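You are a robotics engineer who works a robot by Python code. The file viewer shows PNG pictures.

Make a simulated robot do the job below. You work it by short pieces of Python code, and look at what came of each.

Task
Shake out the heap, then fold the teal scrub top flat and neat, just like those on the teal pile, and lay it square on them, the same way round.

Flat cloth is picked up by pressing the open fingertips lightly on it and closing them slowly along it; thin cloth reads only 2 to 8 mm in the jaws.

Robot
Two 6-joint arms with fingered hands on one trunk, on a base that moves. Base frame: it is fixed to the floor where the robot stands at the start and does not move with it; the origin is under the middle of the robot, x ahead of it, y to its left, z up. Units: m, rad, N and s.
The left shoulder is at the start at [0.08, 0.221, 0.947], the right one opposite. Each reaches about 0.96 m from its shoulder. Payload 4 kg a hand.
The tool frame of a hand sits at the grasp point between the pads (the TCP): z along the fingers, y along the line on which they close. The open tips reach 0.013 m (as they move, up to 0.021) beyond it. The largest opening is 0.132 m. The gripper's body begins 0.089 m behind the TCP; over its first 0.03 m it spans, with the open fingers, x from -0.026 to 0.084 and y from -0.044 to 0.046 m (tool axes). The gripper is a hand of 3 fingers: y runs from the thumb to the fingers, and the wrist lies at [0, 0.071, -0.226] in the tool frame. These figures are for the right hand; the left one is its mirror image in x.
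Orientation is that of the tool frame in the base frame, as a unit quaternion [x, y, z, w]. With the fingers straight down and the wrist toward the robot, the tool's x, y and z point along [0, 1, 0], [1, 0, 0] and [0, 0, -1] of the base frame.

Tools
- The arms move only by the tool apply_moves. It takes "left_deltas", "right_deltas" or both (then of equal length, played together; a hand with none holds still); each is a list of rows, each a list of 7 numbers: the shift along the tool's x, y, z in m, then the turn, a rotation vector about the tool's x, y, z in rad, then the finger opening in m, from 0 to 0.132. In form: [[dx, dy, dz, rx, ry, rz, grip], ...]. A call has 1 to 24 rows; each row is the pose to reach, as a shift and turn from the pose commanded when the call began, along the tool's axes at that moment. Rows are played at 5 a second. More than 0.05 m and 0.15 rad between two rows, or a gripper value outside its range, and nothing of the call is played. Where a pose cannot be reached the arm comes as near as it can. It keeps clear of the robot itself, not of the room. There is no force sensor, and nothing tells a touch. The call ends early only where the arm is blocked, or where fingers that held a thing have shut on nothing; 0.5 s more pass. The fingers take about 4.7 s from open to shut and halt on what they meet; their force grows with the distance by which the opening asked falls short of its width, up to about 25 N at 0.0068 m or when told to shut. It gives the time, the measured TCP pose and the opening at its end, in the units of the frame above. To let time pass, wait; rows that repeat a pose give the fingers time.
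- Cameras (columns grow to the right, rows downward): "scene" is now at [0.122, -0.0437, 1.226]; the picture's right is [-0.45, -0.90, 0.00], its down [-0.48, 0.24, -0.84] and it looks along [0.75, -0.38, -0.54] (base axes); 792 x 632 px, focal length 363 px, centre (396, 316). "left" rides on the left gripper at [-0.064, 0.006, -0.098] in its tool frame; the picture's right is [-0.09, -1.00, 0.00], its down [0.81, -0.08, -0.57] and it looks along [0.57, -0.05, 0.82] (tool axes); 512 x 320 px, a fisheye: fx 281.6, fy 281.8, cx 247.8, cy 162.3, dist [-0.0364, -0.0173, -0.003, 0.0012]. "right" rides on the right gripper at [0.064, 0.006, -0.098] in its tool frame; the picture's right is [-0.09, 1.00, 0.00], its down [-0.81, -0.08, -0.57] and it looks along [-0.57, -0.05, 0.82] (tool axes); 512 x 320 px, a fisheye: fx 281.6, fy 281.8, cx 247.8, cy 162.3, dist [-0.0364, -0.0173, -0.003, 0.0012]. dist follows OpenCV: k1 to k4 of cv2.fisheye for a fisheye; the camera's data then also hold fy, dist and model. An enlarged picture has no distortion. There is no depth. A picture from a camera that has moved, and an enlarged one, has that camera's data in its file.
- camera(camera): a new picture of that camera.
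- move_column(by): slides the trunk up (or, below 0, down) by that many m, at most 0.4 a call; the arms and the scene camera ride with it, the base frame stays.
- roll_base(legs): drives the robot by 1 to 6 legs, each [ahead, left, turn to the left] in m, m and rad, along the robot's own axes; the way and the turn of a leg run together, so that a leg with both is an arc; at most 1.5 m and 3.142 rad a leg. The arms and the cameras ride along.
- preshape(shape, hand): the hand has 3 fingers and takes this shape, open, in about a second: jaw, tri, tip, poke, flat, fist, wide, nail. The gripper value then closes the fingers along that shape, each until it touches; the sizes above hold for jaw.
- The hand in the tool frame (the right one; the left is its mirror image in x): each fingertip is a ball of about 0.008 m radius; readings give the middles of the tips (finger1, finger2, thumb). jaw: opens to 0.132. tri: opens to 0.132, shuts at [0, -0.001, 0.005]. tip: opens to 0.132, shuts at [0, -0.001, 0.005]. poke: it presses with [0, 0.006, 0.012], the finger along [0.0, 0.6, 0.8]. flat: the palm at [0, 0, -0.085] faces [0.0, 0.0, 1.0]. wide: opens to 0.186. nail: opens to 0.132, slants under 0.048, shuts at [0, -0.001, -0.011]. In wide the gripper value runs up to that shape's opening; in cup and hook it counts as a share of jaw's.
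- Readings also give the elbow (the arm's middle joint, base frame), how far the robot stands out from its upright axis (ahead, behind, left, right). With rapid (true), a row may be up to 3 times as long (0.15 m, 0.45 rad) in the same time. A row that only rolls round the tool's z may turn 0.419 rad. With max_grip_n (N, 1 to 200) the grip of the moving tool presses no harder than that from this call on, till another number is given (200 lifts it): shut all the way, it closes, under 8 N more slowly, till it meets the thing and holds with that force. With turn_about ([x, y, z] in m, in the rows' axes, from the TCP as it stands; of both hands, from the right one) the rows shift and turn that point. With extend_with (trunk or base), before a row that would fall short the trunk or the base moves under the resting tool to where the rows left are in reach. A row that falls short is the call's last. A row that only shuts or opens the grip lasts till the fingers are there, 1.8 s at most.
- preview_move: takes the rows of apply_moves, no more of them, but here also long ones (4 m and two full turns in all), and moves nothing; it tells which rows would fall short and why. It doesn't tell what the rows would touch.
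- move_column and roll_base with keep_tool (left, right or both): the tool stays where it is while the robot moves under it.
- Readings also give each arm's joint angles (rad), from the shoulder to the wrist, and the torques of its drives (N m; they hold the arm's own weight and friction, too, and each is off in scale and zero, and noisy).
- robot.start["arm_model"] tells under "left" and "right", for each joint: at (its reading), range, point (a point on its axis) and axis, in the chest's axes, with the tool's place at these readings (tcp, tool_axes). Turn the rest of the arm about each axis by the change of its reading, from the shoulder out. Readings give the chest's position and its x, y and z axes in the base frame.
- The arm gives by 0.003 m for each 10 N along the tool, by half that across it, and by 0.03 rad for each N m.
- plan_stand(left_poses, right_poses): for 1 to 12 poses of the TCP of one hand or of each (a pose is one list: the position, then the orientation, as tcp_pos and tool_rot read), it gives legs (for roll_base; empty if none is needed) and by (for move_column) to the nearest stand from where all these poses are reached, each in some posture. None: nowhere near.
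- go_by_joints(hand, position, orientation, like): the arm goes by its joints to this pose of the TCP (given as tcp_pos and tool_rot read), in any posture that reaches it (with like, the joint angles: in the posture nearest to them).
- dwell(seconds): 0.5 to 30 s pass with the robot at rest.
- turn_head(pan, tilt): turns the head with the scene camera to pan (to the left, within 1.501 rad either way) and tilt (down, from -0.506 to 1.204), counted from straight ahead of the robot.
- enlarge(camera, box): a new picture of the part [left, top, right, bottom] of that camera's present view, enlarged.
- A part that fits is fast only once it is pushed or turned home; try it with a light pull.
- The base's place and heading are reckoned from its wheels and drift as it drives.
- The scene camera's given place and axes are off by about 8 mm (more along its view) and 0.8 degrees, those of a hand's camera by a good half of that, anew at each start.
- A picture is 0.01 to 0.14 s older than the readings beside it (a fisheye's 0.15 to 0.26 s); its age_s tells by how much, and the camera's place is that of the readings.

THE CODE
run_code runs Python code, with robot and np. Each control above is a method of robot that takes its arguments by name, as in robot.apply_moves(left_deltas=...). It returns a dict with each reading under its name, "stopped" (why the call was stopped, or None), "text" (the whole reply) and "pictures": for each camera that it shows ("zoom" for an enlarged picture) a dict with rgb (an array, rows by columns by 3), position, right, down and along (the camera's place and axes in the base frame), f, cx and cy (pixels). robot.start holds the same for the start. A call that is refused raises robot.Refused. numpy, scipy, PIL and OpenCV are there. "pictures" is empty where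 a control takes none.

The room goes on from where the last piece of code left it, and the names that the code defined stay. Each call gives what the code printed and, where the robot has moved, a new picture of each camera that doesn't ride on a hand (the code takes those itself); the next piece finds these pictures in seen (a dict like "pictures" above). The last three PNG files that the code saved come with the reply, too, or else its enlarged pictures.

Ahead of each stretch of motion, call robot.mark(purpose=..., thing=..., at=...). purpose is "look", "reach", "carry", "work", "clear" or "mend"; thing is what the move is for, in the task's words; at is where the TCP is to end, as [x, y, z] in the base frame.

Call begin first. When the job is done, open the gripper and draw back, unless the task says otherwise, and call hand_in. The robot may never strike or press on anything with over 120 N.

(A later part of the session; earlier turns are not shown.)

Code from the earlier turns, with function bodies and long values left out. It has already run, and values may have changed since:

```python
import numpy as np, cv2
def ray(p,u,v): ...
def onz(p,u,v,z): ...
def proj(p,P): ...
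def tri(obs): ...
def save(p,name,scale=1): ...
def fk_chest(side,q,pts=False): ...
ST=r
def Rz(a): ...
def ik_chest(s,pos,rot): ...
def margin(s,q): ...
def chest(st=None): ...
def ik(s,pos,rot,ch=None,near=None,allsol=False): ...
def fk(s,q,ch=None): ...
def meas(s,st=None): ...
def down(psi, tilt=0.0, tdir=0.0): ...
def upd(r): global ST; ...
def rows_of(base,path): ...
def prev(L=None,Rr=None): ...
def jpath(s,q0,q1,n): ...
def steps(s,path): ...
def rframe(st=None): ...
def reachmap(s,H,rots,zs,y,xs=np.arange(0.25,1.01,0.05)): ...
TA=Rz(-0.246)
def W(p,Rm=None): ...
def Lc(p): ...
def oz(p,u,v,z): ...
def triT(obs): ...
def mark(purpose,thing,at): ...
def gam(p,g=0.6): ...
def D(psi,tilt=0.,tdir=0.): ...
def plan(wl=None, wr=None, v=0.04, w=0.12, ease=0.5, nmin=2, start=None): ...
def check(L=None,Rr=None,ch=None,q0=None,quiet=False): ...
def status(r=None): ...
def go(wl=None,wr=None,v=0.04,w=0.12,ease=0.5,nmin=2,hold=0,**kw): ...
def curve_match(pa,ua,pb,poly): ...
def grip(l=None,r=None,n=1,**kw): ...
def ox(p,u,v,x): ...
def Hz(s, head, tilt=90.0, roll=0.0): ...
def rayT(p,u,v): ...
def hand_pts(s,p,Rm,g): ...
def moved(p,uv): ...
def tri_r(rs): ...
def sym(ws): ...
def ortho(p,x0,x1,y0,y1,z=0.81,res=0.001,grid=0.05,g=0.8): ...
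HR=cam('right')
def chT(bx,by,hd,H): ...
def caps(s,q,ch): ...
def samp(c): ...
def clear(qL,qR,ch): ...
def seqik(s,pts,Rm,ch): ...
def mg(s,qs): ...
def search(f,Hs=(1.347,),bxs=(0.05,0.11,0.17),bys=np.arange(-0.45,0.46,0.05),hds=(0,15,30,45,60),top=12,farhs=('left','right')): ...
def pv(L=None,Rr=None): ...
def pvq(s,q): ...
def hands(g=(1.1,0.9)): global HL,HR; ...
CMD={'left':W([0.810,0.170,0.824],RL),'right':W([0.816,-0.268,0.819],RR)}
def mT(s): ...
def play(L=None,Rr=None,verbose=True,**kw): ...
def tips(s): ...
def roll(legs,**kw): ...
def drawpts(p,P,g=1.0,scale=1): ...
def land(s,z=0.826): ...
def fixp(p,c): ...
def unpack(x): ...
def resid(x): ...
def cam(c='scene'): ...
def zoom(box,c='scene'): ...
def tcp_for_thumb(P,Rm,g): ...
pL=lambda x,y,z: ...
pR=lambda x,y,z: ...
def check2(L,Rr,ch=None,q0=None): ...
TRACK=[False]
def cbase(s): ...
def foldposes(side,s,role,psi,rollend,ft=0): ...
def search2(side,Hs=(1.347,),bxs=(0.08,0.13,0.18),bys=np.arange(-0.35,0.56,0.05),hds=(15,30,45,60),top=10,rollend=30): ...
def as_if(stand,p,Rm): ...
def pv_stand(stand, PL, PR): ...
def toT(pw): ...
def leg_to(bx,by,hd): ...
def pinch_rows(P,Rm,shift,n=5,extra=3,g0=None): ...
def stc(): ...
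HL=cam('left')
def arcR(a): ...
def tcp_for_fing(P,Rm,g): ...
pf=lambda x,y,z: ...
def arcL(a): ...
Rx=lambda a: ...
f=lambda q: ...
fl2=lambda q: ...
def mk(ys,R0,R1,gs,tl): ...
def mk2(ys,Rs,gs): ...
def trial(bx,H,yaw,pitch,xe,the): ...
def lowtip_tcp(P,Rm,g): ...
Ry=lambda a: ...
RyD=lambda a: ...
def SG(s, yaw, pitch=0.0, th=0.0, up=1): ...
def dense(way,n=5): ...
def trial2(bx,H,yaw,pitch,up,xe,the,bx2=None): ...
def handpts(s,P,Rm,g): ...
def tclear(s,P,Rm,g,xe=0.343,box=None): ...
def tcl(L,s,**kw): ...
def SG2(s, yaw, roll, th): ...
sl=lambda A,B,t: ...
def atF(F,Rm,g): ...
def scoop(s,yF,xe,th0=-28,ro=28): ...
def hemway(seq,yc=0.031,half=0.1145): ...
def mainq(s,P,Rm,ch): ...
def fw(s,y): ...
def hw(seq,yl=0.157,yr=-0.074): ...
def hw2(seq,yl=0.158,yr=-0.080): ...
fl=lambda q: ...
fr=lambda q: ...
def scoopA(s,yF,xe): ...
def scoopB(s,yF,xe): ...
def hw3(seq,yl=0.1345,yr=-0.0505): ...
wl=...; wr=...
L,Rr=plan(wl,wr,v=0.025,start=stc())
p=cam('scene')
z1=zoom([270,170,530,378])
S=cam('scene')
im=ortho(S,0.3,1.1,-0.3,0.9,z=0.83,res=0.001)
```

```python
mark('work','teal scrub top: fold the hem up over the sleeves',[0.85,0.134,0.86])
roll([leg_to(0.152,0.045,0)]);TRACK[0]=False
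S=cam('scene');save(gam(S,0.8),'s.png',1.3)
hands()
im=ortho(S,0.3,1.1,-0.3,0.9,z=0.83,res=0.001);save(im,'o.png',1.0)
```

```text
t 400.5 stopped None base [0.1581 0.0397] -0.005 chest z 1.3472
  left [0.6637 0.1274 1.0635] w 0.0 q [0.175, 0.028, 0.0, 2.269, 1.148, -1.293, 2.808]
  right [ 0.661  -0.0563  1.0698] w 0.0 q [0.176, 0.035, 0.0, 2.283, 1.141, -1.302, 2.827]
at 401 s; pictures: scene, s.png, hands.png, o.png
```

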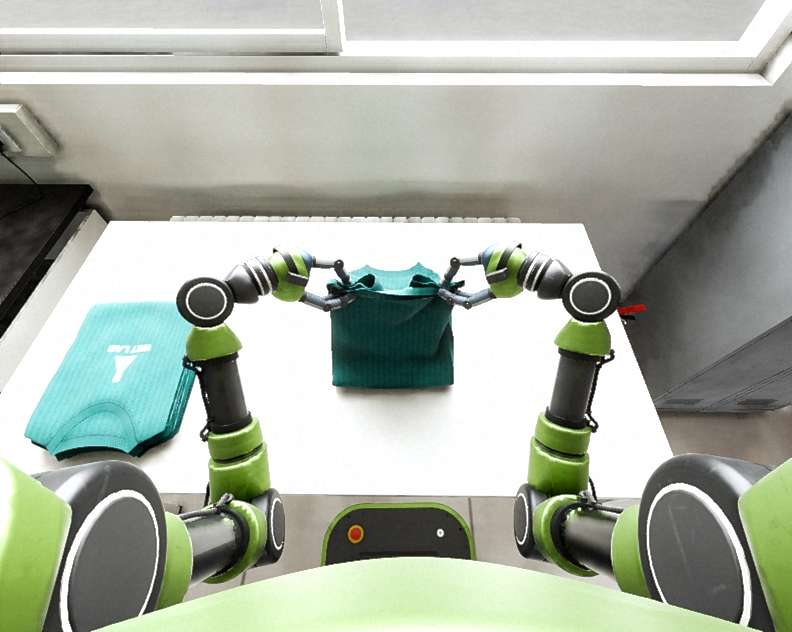

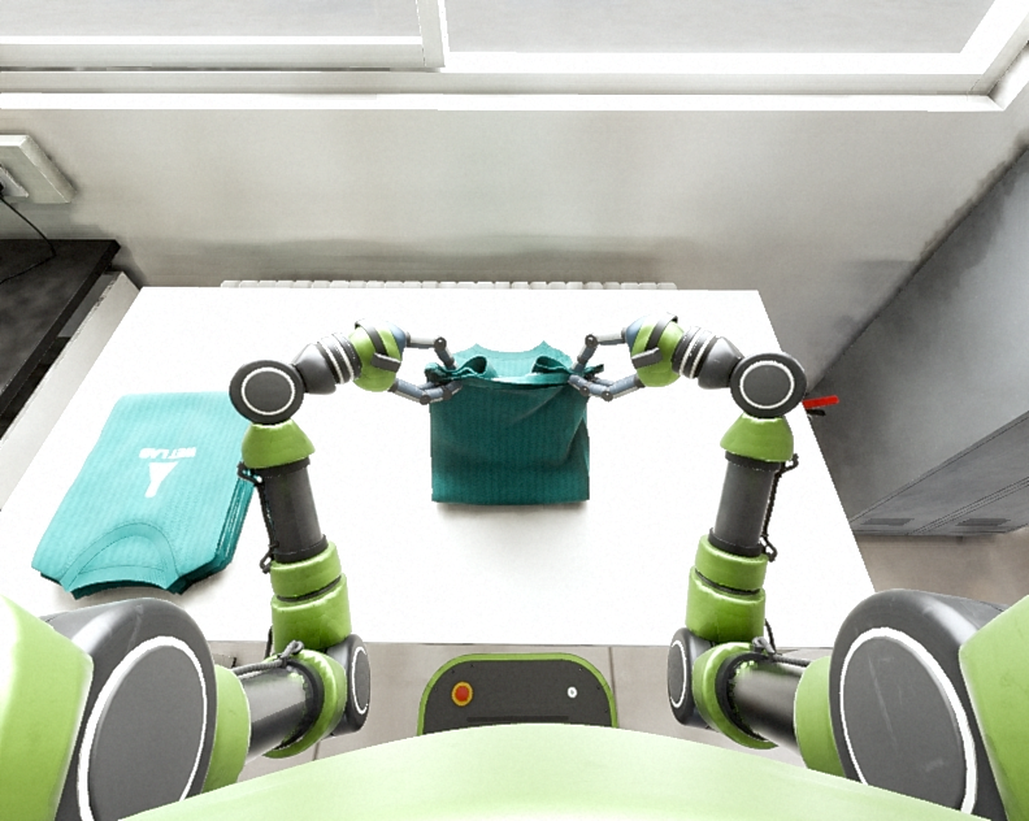

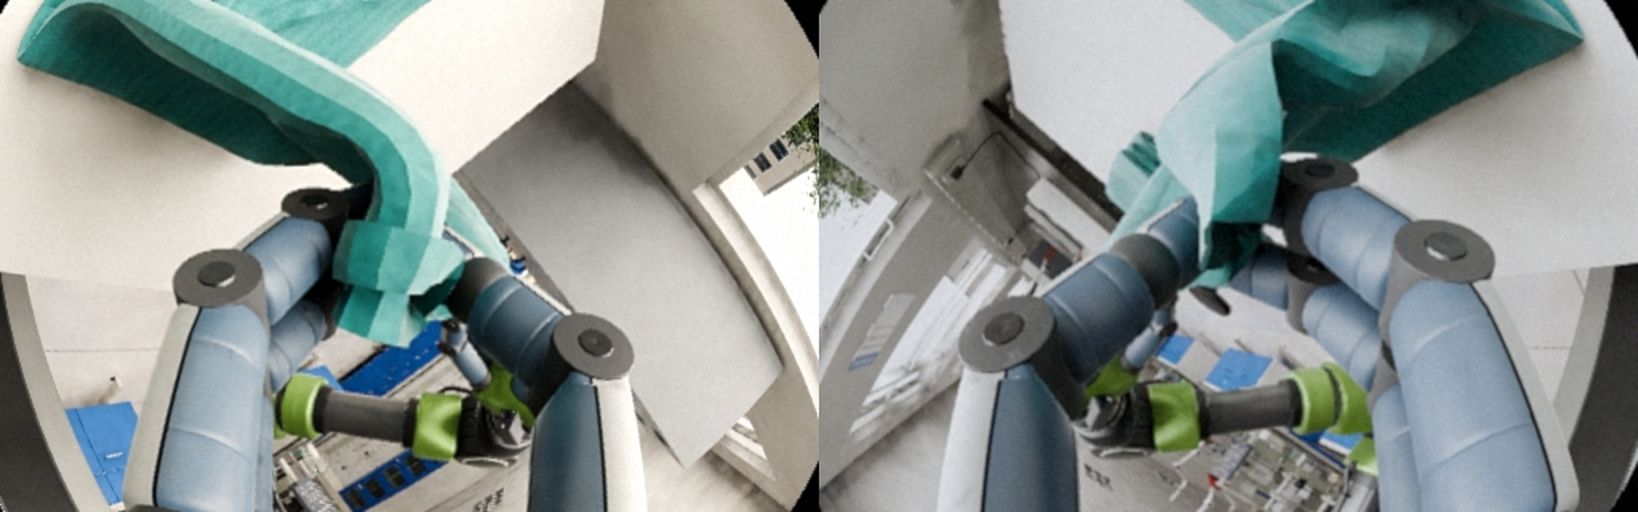

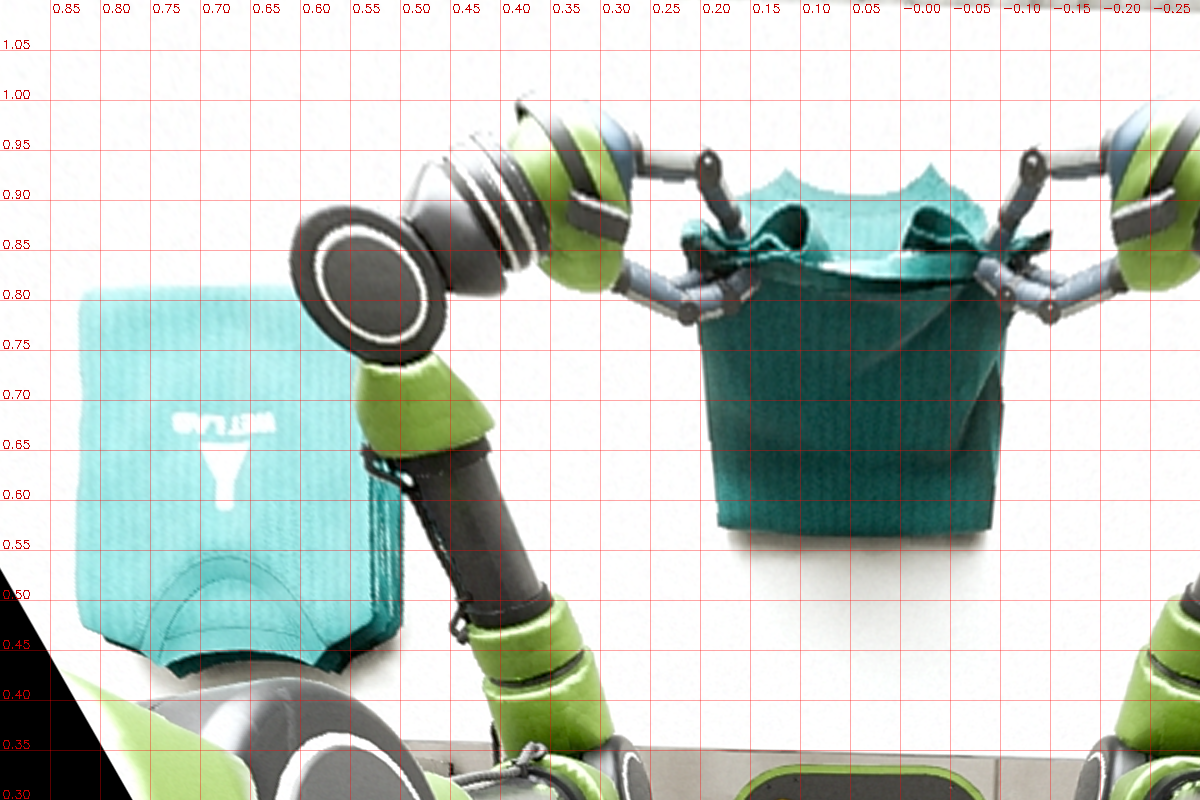

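```python
wl,wr=hw3([(0.745,0.98,64,21,0.002,0.005),(0.795,0.915,78,19,0.004,0.002),(0.818,0.882,85,17,0.005,0.0)],yl=0.136,yr=-0.0485)
L,Rr=plan(wl,wr,v=0.025,w=0.10)
print(check2(L,Rr),tcl(L,'left'),tcl(Rr,'right'))
```

```text
left rows 11 bad [] margin 0.14 maxdq 0.13 elbow z 0.98 q [ 0.12  0.48  0.    1.17  1.03 -1.2   2.86]
right rows 11 bad [] margin 0.14 maxdq 0.13 elbow z 0.98 q [ 0.09  0.51  0.    1.13  1.03 -1.18  2.86]
  clearance arms/trunk [0.1261 0.0321]
True ((0.0381, 12), 10) ((0.0381, 8), 10)
at 401 s; pictures: none, as the robot has not moved
```

```python
play(L,Rr);TRACK[0]=True
S=cam('scene');hands()
im=ortho(S,0.45,1.05,-0.25,0.35,z=0.835,res=0.0006);save(im,'o.png',1.0)
```

```text
t 404.1 stopped None base [0.1581 0.0398] -0.005 chest z 1.3472
  left [0.8176 0.1362 0.8833] w 0.0 q [0.122, 0.475, 0.0, 1.197, 1.026, -1.213, 2.873]
  right [ 0.8224 -0.0489  0.8832] w 0.0 q [0.087, 0.497, 0.0, 1.162, 1.019, -1.192, 2.873]
  off left [-0.0004  0.0002  0.0013] low [0.8619 0.8794 0.8731]
  off right [-0.0006 -0.0004  0.0012] low [0.8616 0.8819 0.8731]
at 404 s; pictures: scene, hands.png, o.png
```

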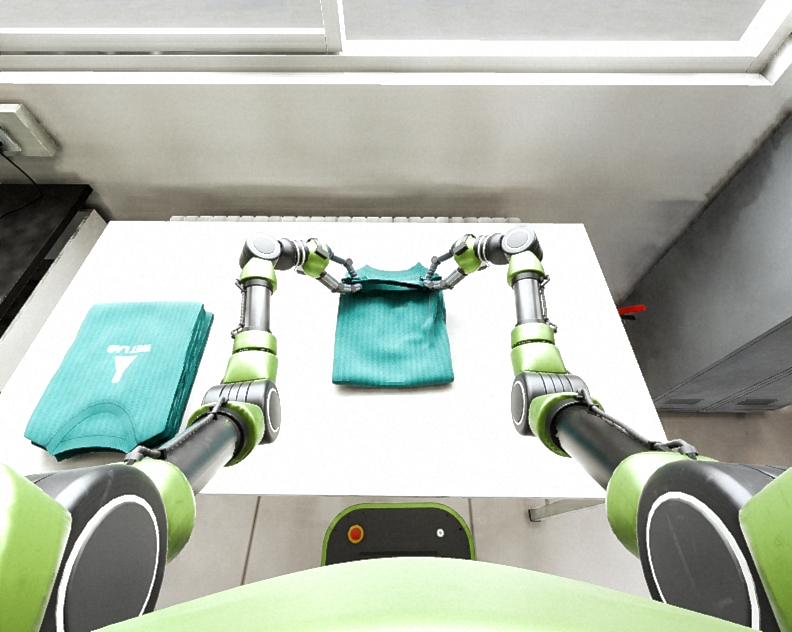

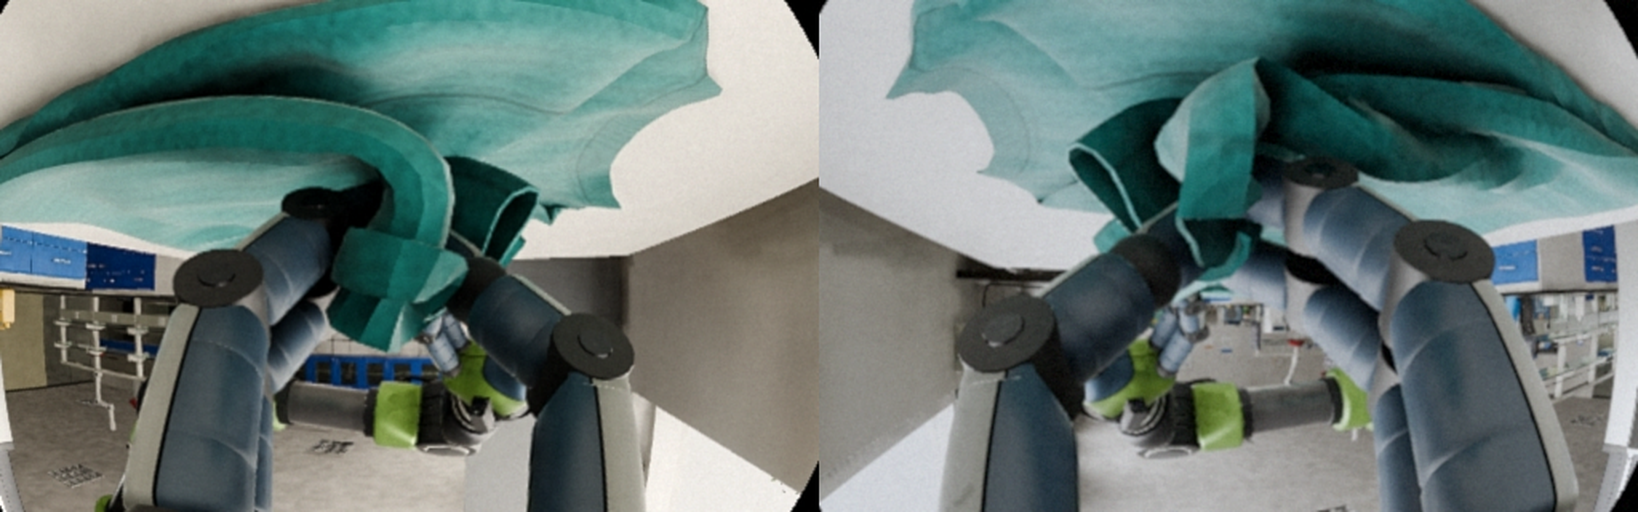

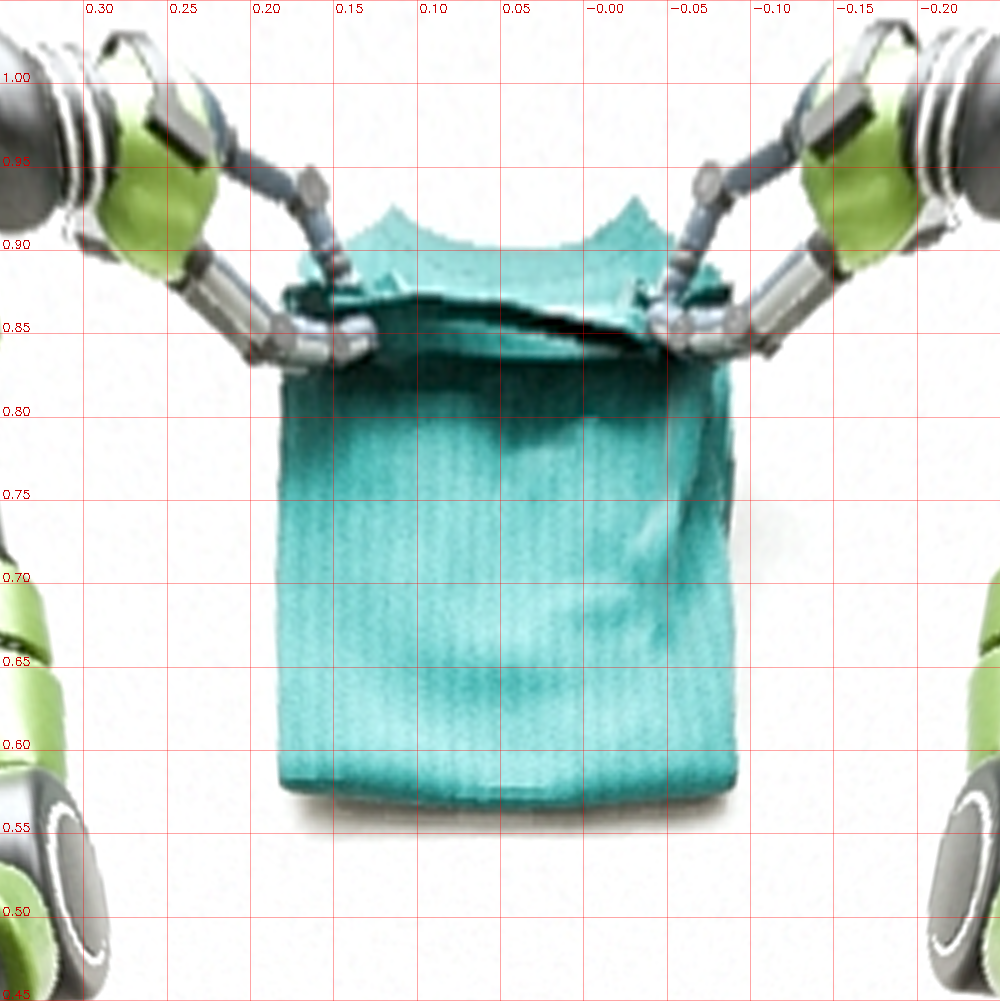

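```python
wl,wr=hw3([(0.84,0.866,89,16,0.005,0.0),(0.856,0.860,90,16,0.005,0.0)],yl=0.137,yr=-0.0495)
L,Rr=plan(wl,wr,v=0.012,w=0.06,start=stc())
ok=check2(L,Rr);print(ok,tcl(L,'left'),tcl(Rr,'right'))
if ok:
    play(L,Rr)
    S=cam('scene');hands()
    im=ortho(S,0.45,1.05,-0.25,0.35,z=0.835,res=0.0006);save(im,'o.png',1.0)
```

```text
left rows 4 bad [] margin 0.15 maxdq 0.11 elbow z 1.04 q [ 0.11  0.67  0.    0.8   1.05 -1.13  2.78]
right rows 4 bad [] margin 0.15 maxdq 0.12 elbow z 1.05 q [ 0.08  0.7   0.    0.74  1.06 -1.1   2.76]
  clearance arms/trunk [0.1293 0.0744]
True ((0.0166, 12), 3) ((0.0166, 8), 3)
t 405.7 stopped None base [0.1581 0.0398] -0.005 chest z 1.3472
  left [0.8557 0.1367 0.861 ] w 0.0 q [0.112, 0.651, 0.0, 0.846, 1.04, -1.143, 2.801]
  right [ 0.8607 -0.0498  0.8611] w 0.0 q [0.08, 0.684, 0.0, 0.787, 1.049, -1.115, 2.786]
  off left [-0.0003 -0.0003  0.001 ] low [0.8398 0.8579 0.8501]
  off right [-0.0003 -0.0003  0.0011] low [0.8397 0.8604 0.8505]
at 406 s; pictures: scene, hands.png, o.png
```

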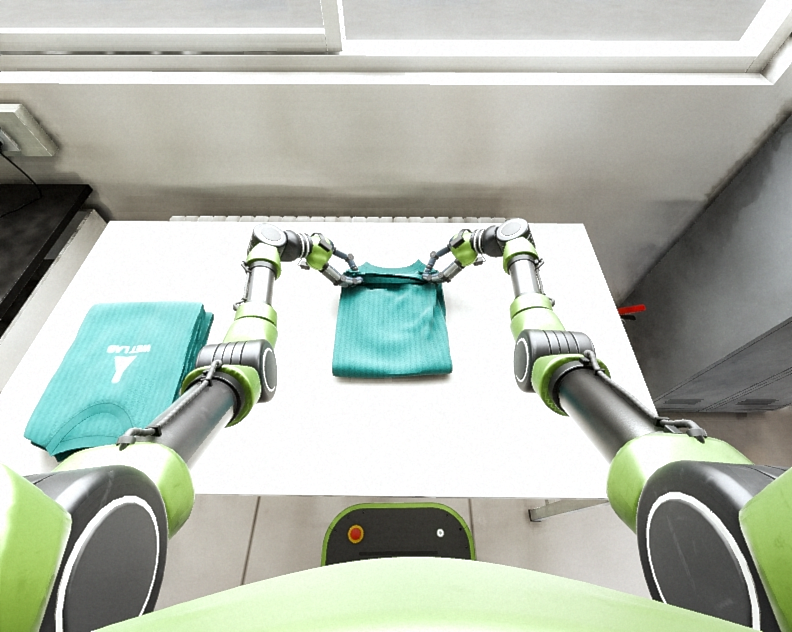

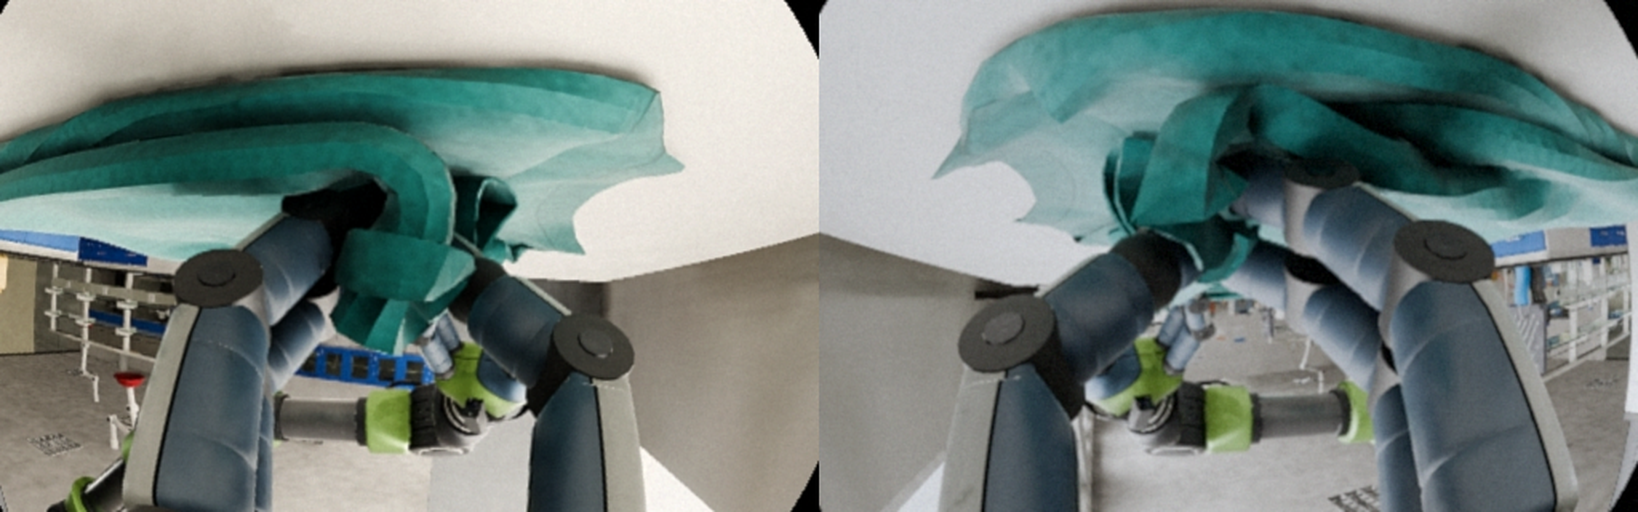

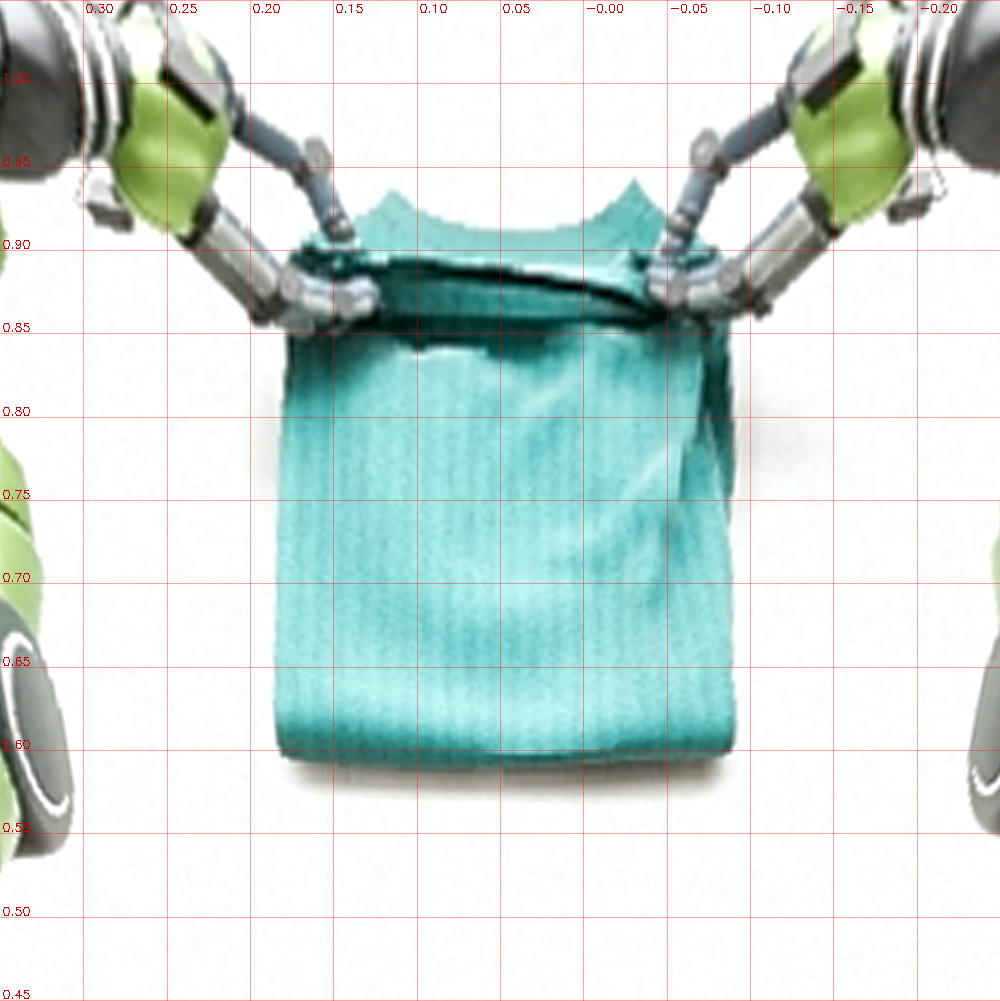

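```python
mark('clear','teal scrub top: let go of the hem',[0.875,0.135,0.862])
Wp={}
for s in ('left','right'):
    p,Rm=CMD[s];P=Lc(p);RT=TA.T@Rm
    F=P+RT@[0,0.008+0.008,0.005]   # finger pair centre as it now stands
    print(s,tips(s),F)
    R2=SG2(s,50,16,97)
    Wp[s]=[(P+RyD(0)@np.array([0.004,0,-0.001]),SG2(s,50,16,93),0.022),atF(F+[0.004,0,-0.001],R2,0.05)]
    print(Wp[s][1][0])
L,Rr=plan(Wp['left'],Wp['right'],v=0.006,w=0.03,start=stc(),nmin=7)
ok=check2(L,Rr);print(ok,tcl(L,'left'),tcl(Rr,'right'))
for a in L: print(np.round(Lc(a[0]),4),round(a[2],4))
```

```text
left [[0.8523 0.1408 0.8478]
 [0.846  0.1259 0.8659]
 [0.8637 0.1313 0.8581]] [0.8396 0.1377 0.8568]
[0.8765 0.1323 0.855 ]
right [[ 0.8577 -0.0535  0.8477]
 [ 0.8543 -0.0409  0.8684]
 [ 0.8669 -0.0449  0.8585]] [ 0.8446 -0.0502  0.8568]
[ 0.8815 -0.0448  0.855 ]
left rows 7 bad [6] margin 0.21 maxdq 0.15 elbow z 1.08 q [ 0.1   0.9   0.    0.35  1.09 -1.07  2.68]
right rows 7 bad [5, 6] margin 0.23 maxdq 0.17 elbow z 1.09 q [ 0.07  0.91  0.    0.34  1.1  -1.05  2.67]
  clearance arms/trunk [0.125 0.092]
False ((0.0073, 5), 6) ((0.0073, 5), 6)
[0.8567 0.137  0.8598] 0.0063
[0.8582 0.137  0.8594] 0.0143
[0.8606 0.137  0.8589] 0.0236
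[0.8642 0.1363 0.858 ] 0.0317
[0.8686 0.135  0.8569] 0.0392
[0.8728 0.1336 0.8559] 0.0453
[0.8765 0.1323 0.855 ] 0.05
at 406 s; pictures: none, as the robot has not moved
```

```python
Wp={}
for s in ('left','right'):
    p,Rm=CMD[s];P=Lc(p);RT=TA.T@Rm
    Wp[s]=[(P+np.array([0.003,0,0]),RT,0.014),(P+np.array([0.012,0,0]),RT,0.028)]
L,Rr=plan(Wp['left'],Wp['right'],v=0.004,w=0.03,start=stc(),nmin=5)
ok=check2(L,Rr);print(ok,tcl(L,'left'),tcl(Rr,'right'))
if ok:
    play(L+[L[-1]]*2,Rr+[Rr[-1]]*2);TRACK[0]=False
    S=cam('scene');hands()
    im=ortho(S,0.5,1.05,-0.25,0.35,z=0.835,res=0.0006);save(im,'o.png',1.0)
```

```text
left rows 5 bad [] margin 0.23 maxdq 0.06 elbow z 1.08 q [ 0.11  0.73  0.    0.7   1.07 -1.1   2.74]
right rows 5 bad [] margin 0.24 maxdq 0.06 elbow z 1.09 q [ 0.08  0.77  0.    0.62  1.09 -1.07  2.71]
  clearance arms/trunk [0.1304 0.0915]
True ((0.0166, 12), 0) ((0.0166, 8), 0)
t 407.9 stopped None base [0.1581 0.0398] -0.005 chest z 1.3472
  left [0.8675 0.1372 0.8613] w 0.0281 q [0.112, 0.705, 0.0, 0.752, 1.058, -1.122, 2.763]
  right [ 0.8718 -0.0499  0.8611] w 0.0285 q [0.079, 0.738, 0.0, 0.689, 1.066, -1.091, 2.745]
  off left [-0.0005  0.0002  0.0013] low [0.841  0.859  0.8512]
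  off right [-0.0012 -0.0004  0.0011] low [0.841  0.8582 0.85  ]
at 408 s; pictures: scene, hands.png, o.png
```

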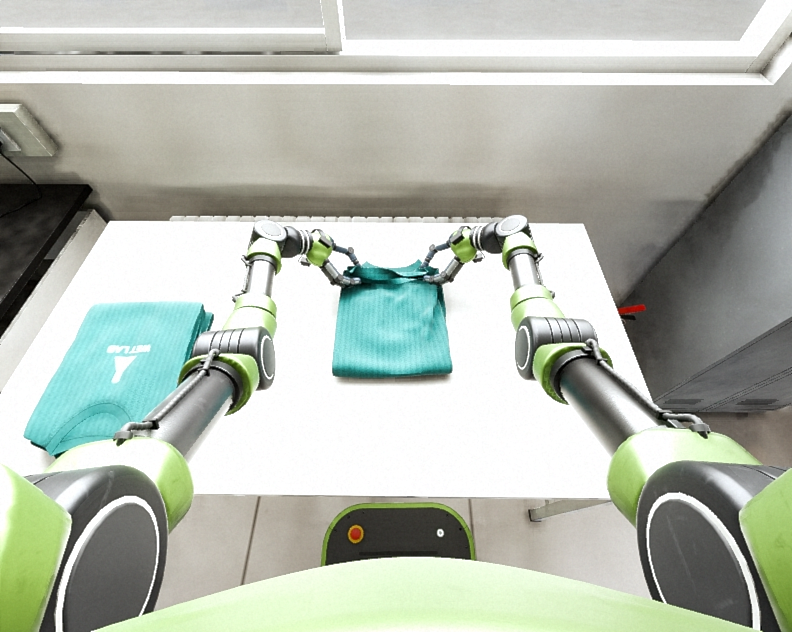

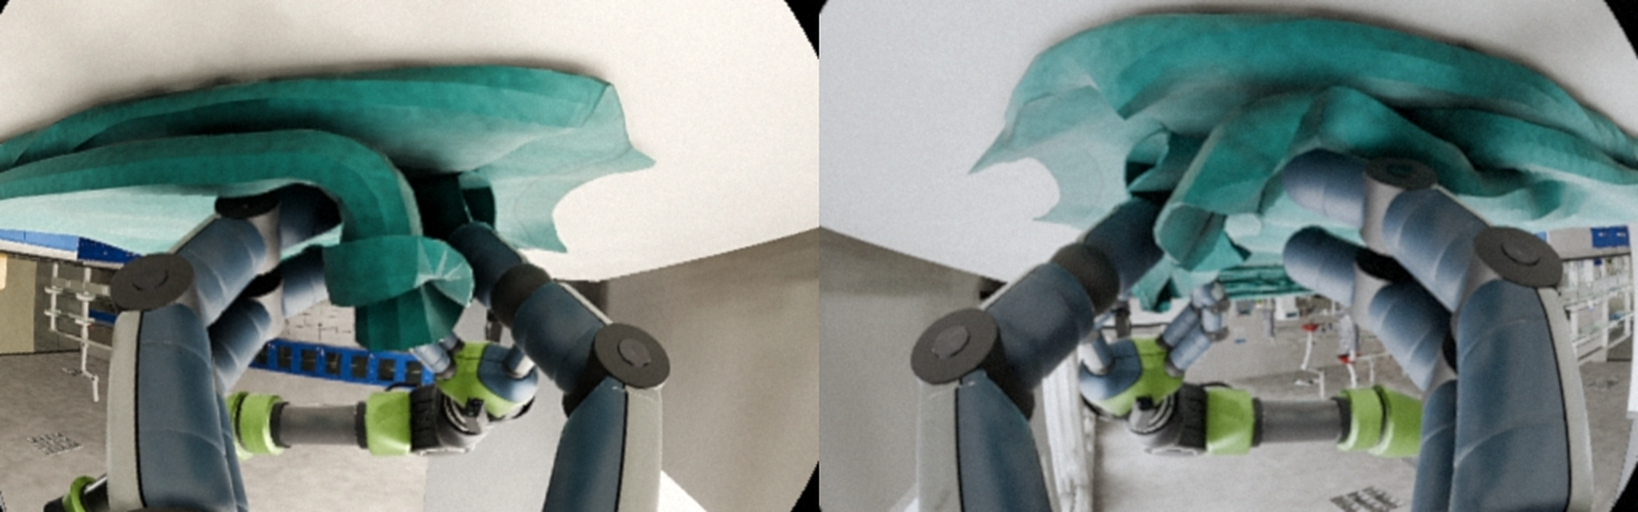

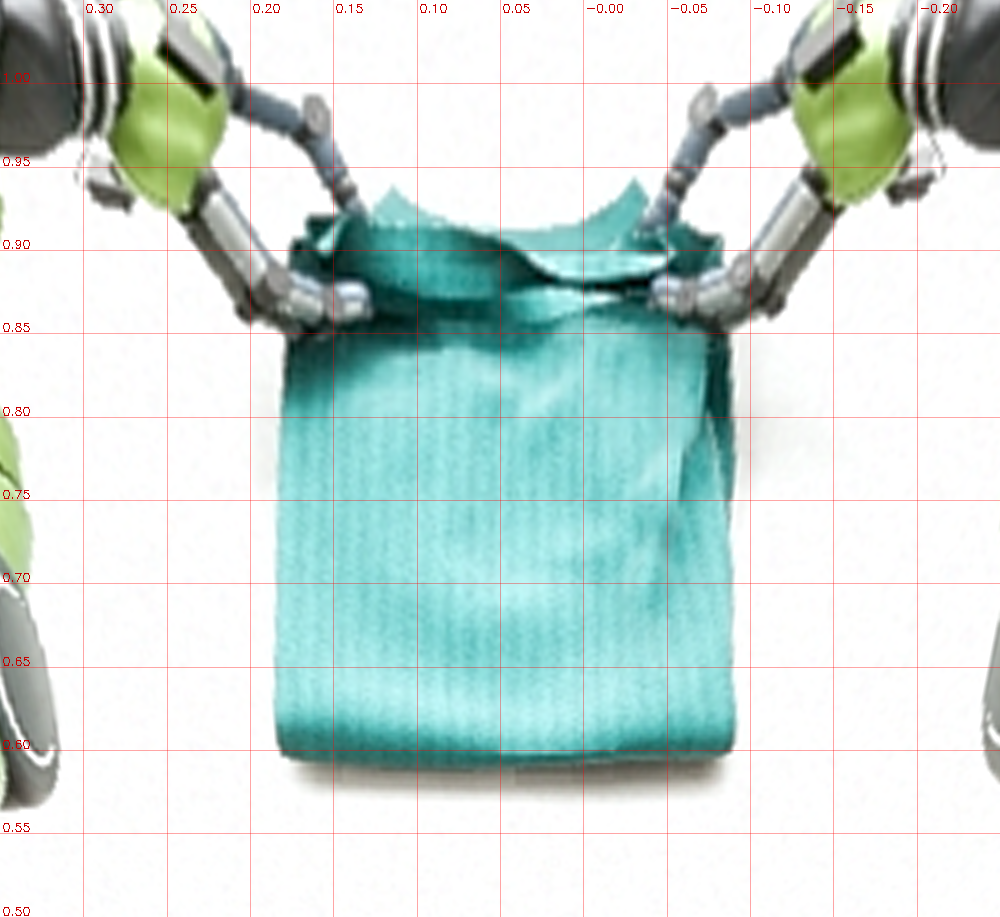

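```python
Z=zoom([325,240,465,320],'scene');save(gam(Z,0.8),'z.png',1.5)
ZL=zoom([130,20,390,240],'left');ZR=zoom([60,20,320,240],'right')
save(np.hstack([gam(ZL,0.8),gam(ZR,0.7)]),'zh.png',1.0)
```

```text
at 408 s; pictures: z.png, zh.png
```

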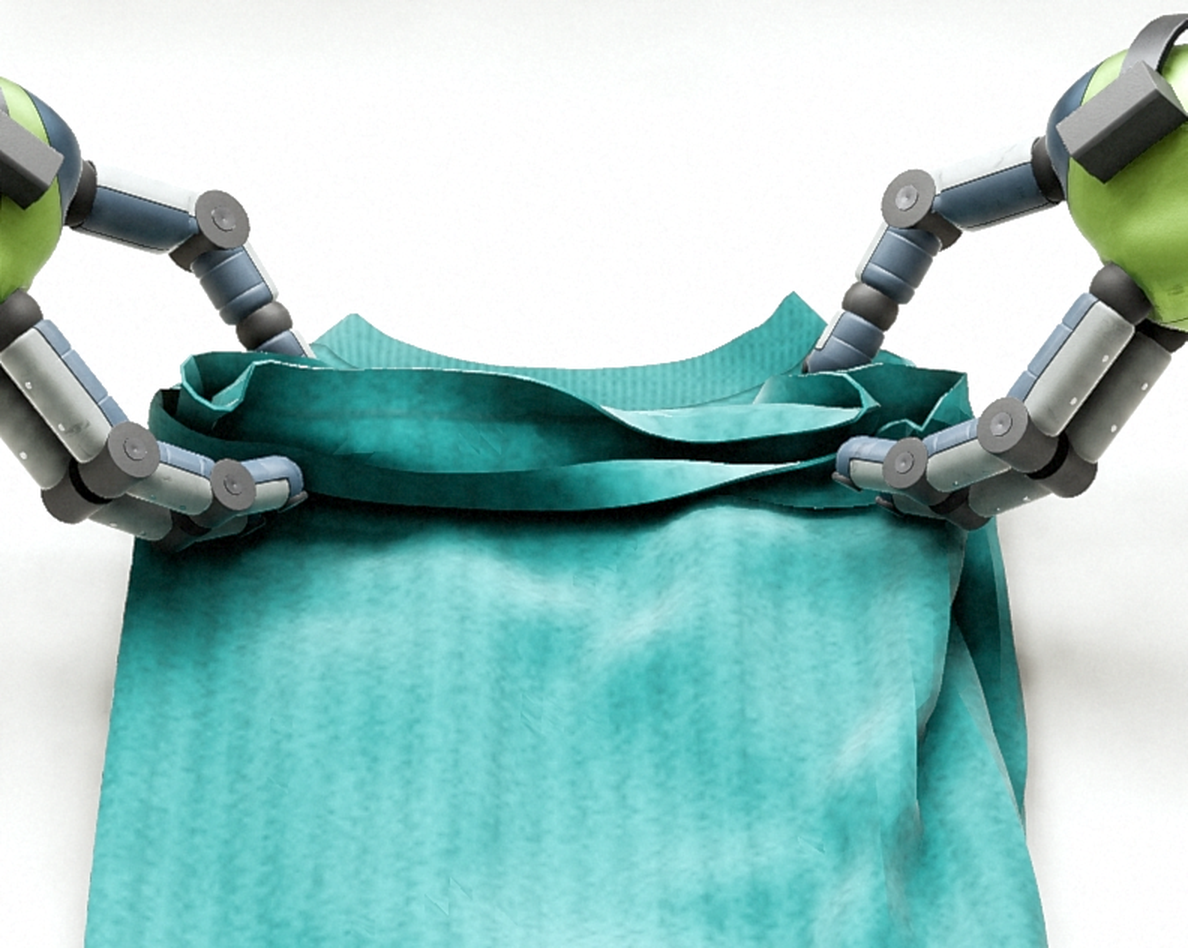

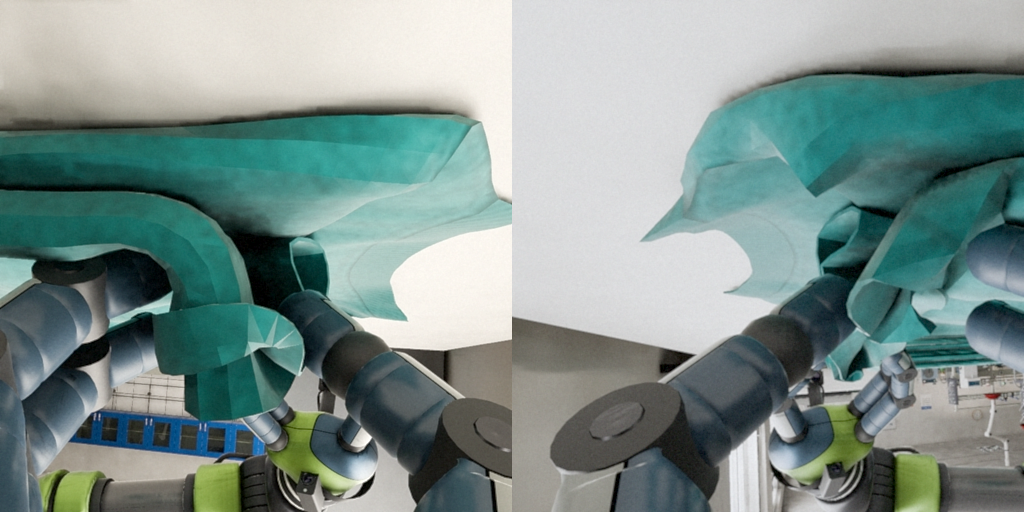

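```python
Wp={}
for s,sg,y in (('left',1,0.14),('right',-1,-0.052)):
    P,RT=mT(s)
    Rh=D(sg*158,15,-sg*25)
    Wp[s]=[(P+np.array([0.004,0,0.004]),RT,0.056),(P+np.array([0.004,sg*0.003,0.018]),RT,0.072),(P+np.array([-0.008,sg*0.008,0.05]),sl(RT,Rh,0.25),0.072),([0.83,y+sg*0.008,0.925],sl(RT,Rh,0.75),0.05),([0.81,y+sg*0.008,0.91],Rh,0.03)]
L,Rr=plan(Wp['left'],Wp['right'],v=0.012,w=0.10,nmin=14)
ok=check2(L,Rr);print(ok,tcl(L,'left'),tcl(Rr,'right'))
for a in L: print(np.round(Lc(a[0]),4),round(a[2],4))
```

```text
left rows 14 bad [] margin 0.05 maxdq 0.15 elbow z 0.99 q [-0.13  0.26  0.    1.76  0.24 -1.08  2.89]
right rows 14 bad [] margin 0.04 maxdq 0.16 elbow z 1.00 q [-0.16  0.27  0.    1.75  0.22 -1.08  2.91]
  clearance arms/trunk [0.1144 0.0316]
True ((0.0223, 12), 0) ((0.022, 8), 0)
[0.8715 0.1372 0.8658] 0.0567
[0.8715 0.1388 0.8736] 0.0657
[0.8712 0.1409 0.8835] 0.072
[0.8683 0.1427 0.8951] 0.072
[0.8635 0.1443 0.9056] 0.072
[0.8587 0.1453 0.9121] 0.0712
[0.8537 0.1462 0.9163] 0.0668
[0.8481 0.1469 0.92  ] 0.0623
[0.8419 0.1475 0.9228] 0.0579
[0.8353 0.1479 0.9246] 0.0534
[0.8284 0.148  0.9248] 0.0482
[0.8213 0.148  0.9209] 0.0408
[0.8151 0.148  0.9152] 0.0347
[0.81  0.148 0.91 ] 0.03
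at 408 s; pictures: none, as the robot has not moved
```

```python
paths={}
for s,sg,y in (('left',1,0.14),('right',-1,-0.052)):
    P,RT=mT(s)
    Rh=D(sg*156,15,-sg*25)
    a=[(*W(P+np.array([0.005*min(1,(i+1)/3),0,0.010*((i+1)/6)**1.5]),RT),0.028+0.0055*(i+1)) for i in range(6)]
    wp=[(P+np.array([0.004,sg*0.003,0.028]),RT,0.064),(P+np.array([-0.008,sg*0.008,0.055]),sl(RT,Rh,0.3),0.055),([0.832,y+sg*0.008,0.922],sl(RT,Rh,0.75),0.036),([0.812,y+sg*0.008,0.905],Rh,0.02)]
    kw={'wl' if s=='left' else 'wr':wp}
    b=plan(**kw,v=0.014,w=0.11,nmin=12,start={s:a[-1]});b=b[0] or b[1]
    paths[s]=a+b
L,Rr=paths['left'],paths['right']
ok=check2(L,Rr);print(ok,tcl(L,'left'),tcl(Rr,'right'),len(L),len(Rr))
if ok:
    play(L,Rr)
    S=cam('scene');hands()
    Z=zoom([325,240,465,320],'scene');save(gam(Z,0.8),'z.png',1.3)
    im=ortho(S,0.5,1.05,-0.25,0.35,z=0.835,res=0.0006);save(im,'o.png',1.0)
```

```text
left rows 18 bad [] margin 0.07 maxdq 0.16 elbow z 0.99 q [-0.12  0.26  0.    1.74  0.27 -1.08  2.84]
right rows 18 bad [] margin 0.07 maxdq 0.17 elbow z 1.00 q [-0.16  0.27  0.    1.73  0.25 -1.07  2.86]
  clearance arms/trunk [0.1143 0.0321]
True ((0.0185, 12), 0) ((0.0183, 8), 0) 18 18
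t 412.9 stopped None base [0.1581 0.0398] -0.005 chest z 1.3472
  left [0.8111 0.1472 0.9055] w 0.0187 q [-0.124, 0.26, 0.0, 1.754, 0.269, -1.087, 2.854]
  right [ 0.8125 -0.0604  0.9056] w 0.0203 q [-0.157, 0.274, 0.0, 1.733, 0.25, -1.075, 2.869]
  off left [-0.0009 -0.0008  0.0005] low [0.8879 0.8884 0.8986]
  off right [ 0.0005 -0.0004  0.0006] low [0.8884 0.8887 0.8982]
at 413 s; pictures: scene, hands.png, z.png, o.png
```

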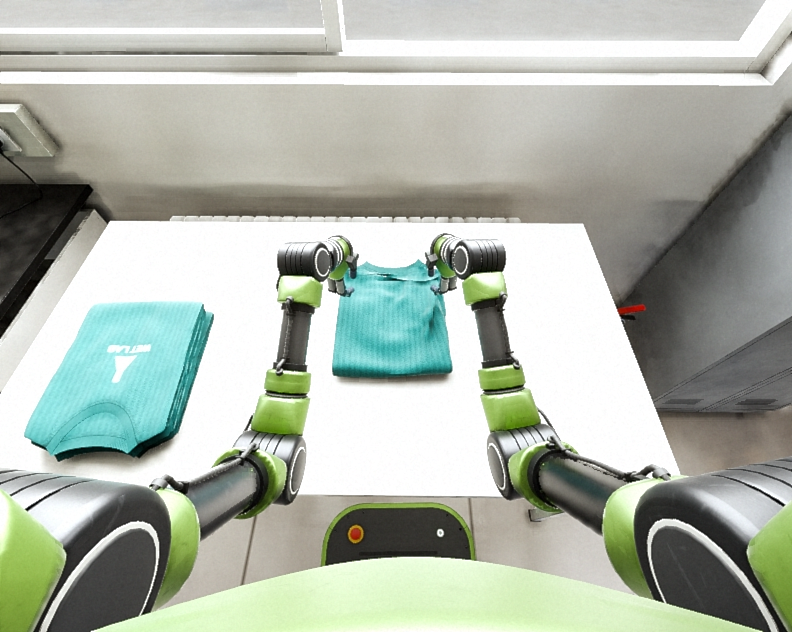

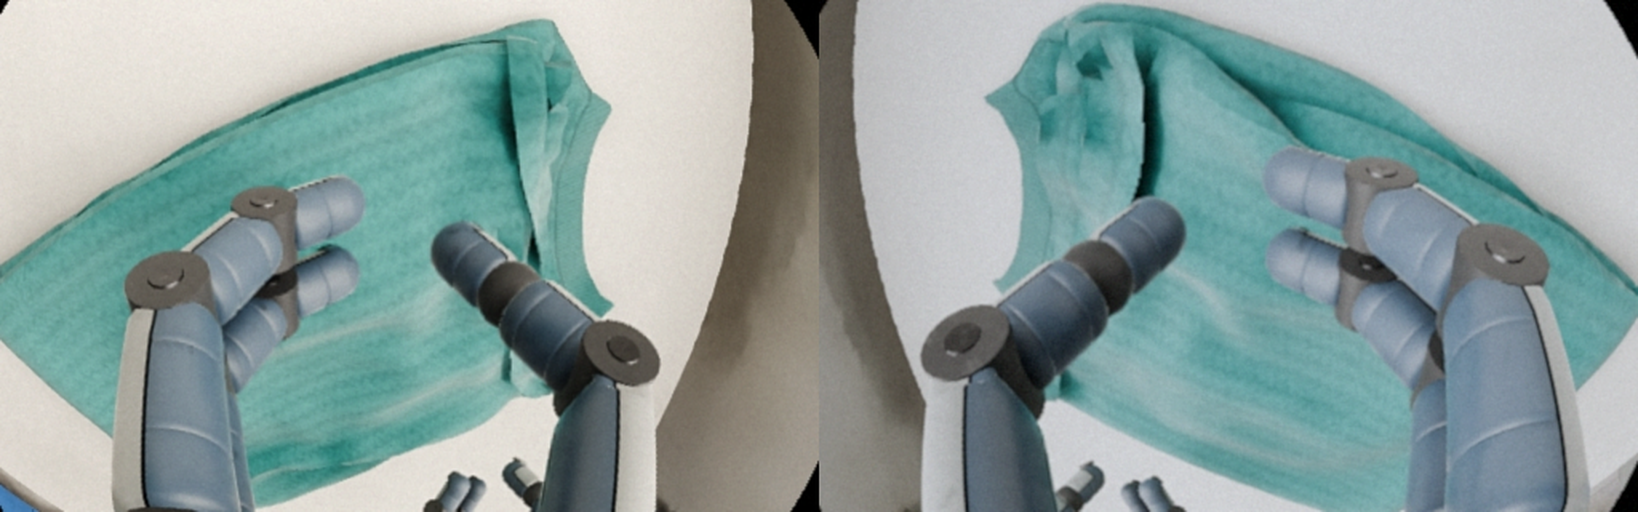

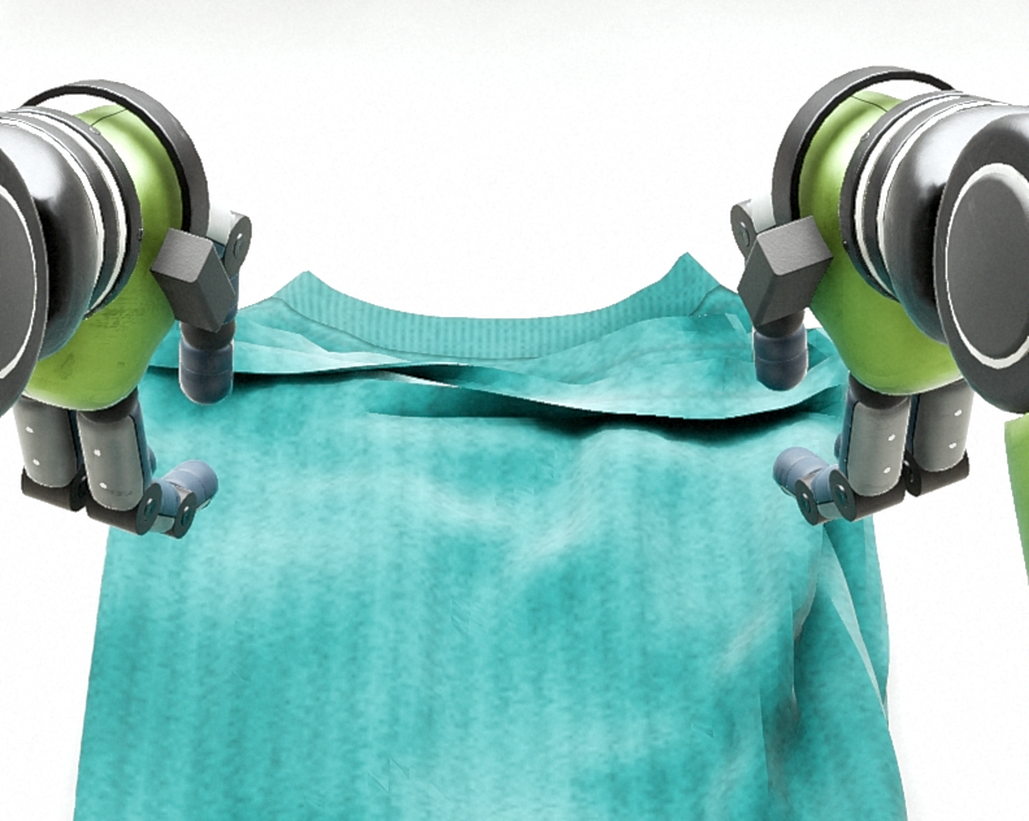

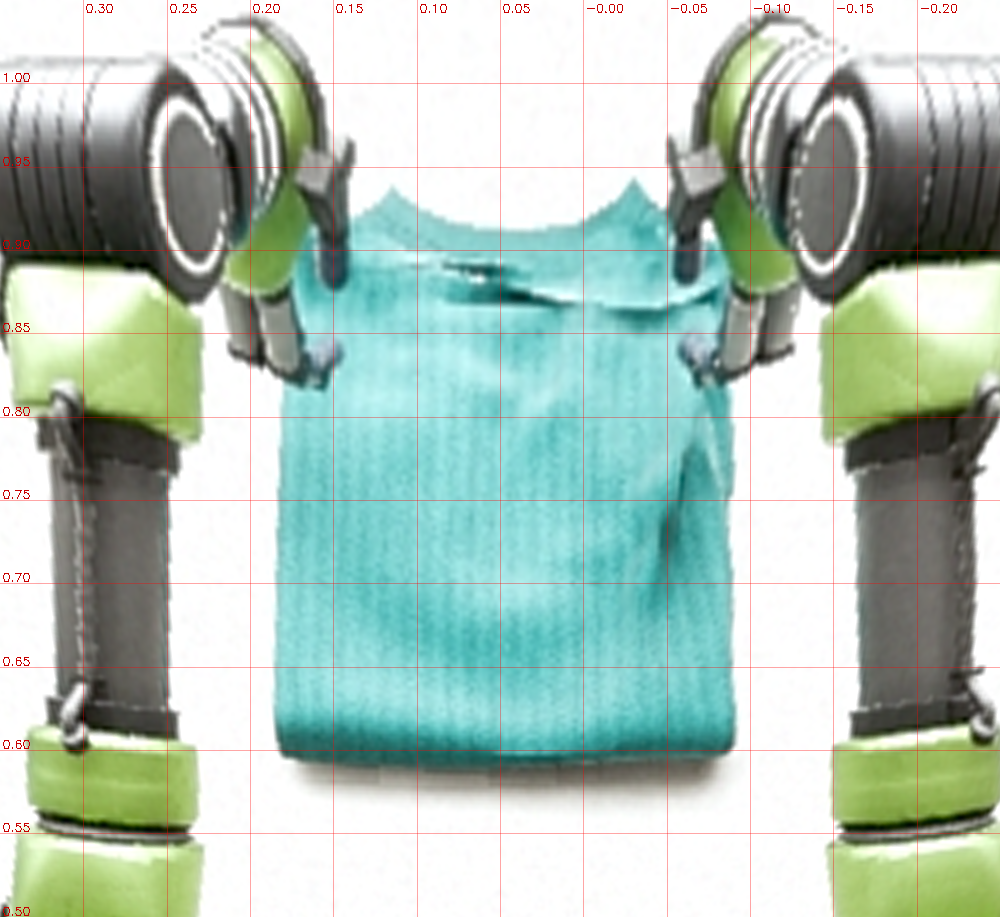

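```python
ZL=zoom([270,0,410,200],'left');ZR=zoom([90,0,230,200],'right')
print(ZL['rgb'].shape)
save(np.hstack([gam(ZL,0.9),gam(ZR,0.8)]),'zh.png',1.9)
a=ortho(HL,0.72,0.98,-0.12,0.22,z=0.84,res=0.0004,grid=0.02,g=0.9);b=ortho(HR,0.72,0.98,-0.12,0.22,z=0.84,res=0.0004,grid=0.02,g=0.8)
save(np.vstack([a,b]),'oh.png',1.0)
```

```text
(512, 512, 3)
at 413 s; pictures: zh.png, oh.png
```

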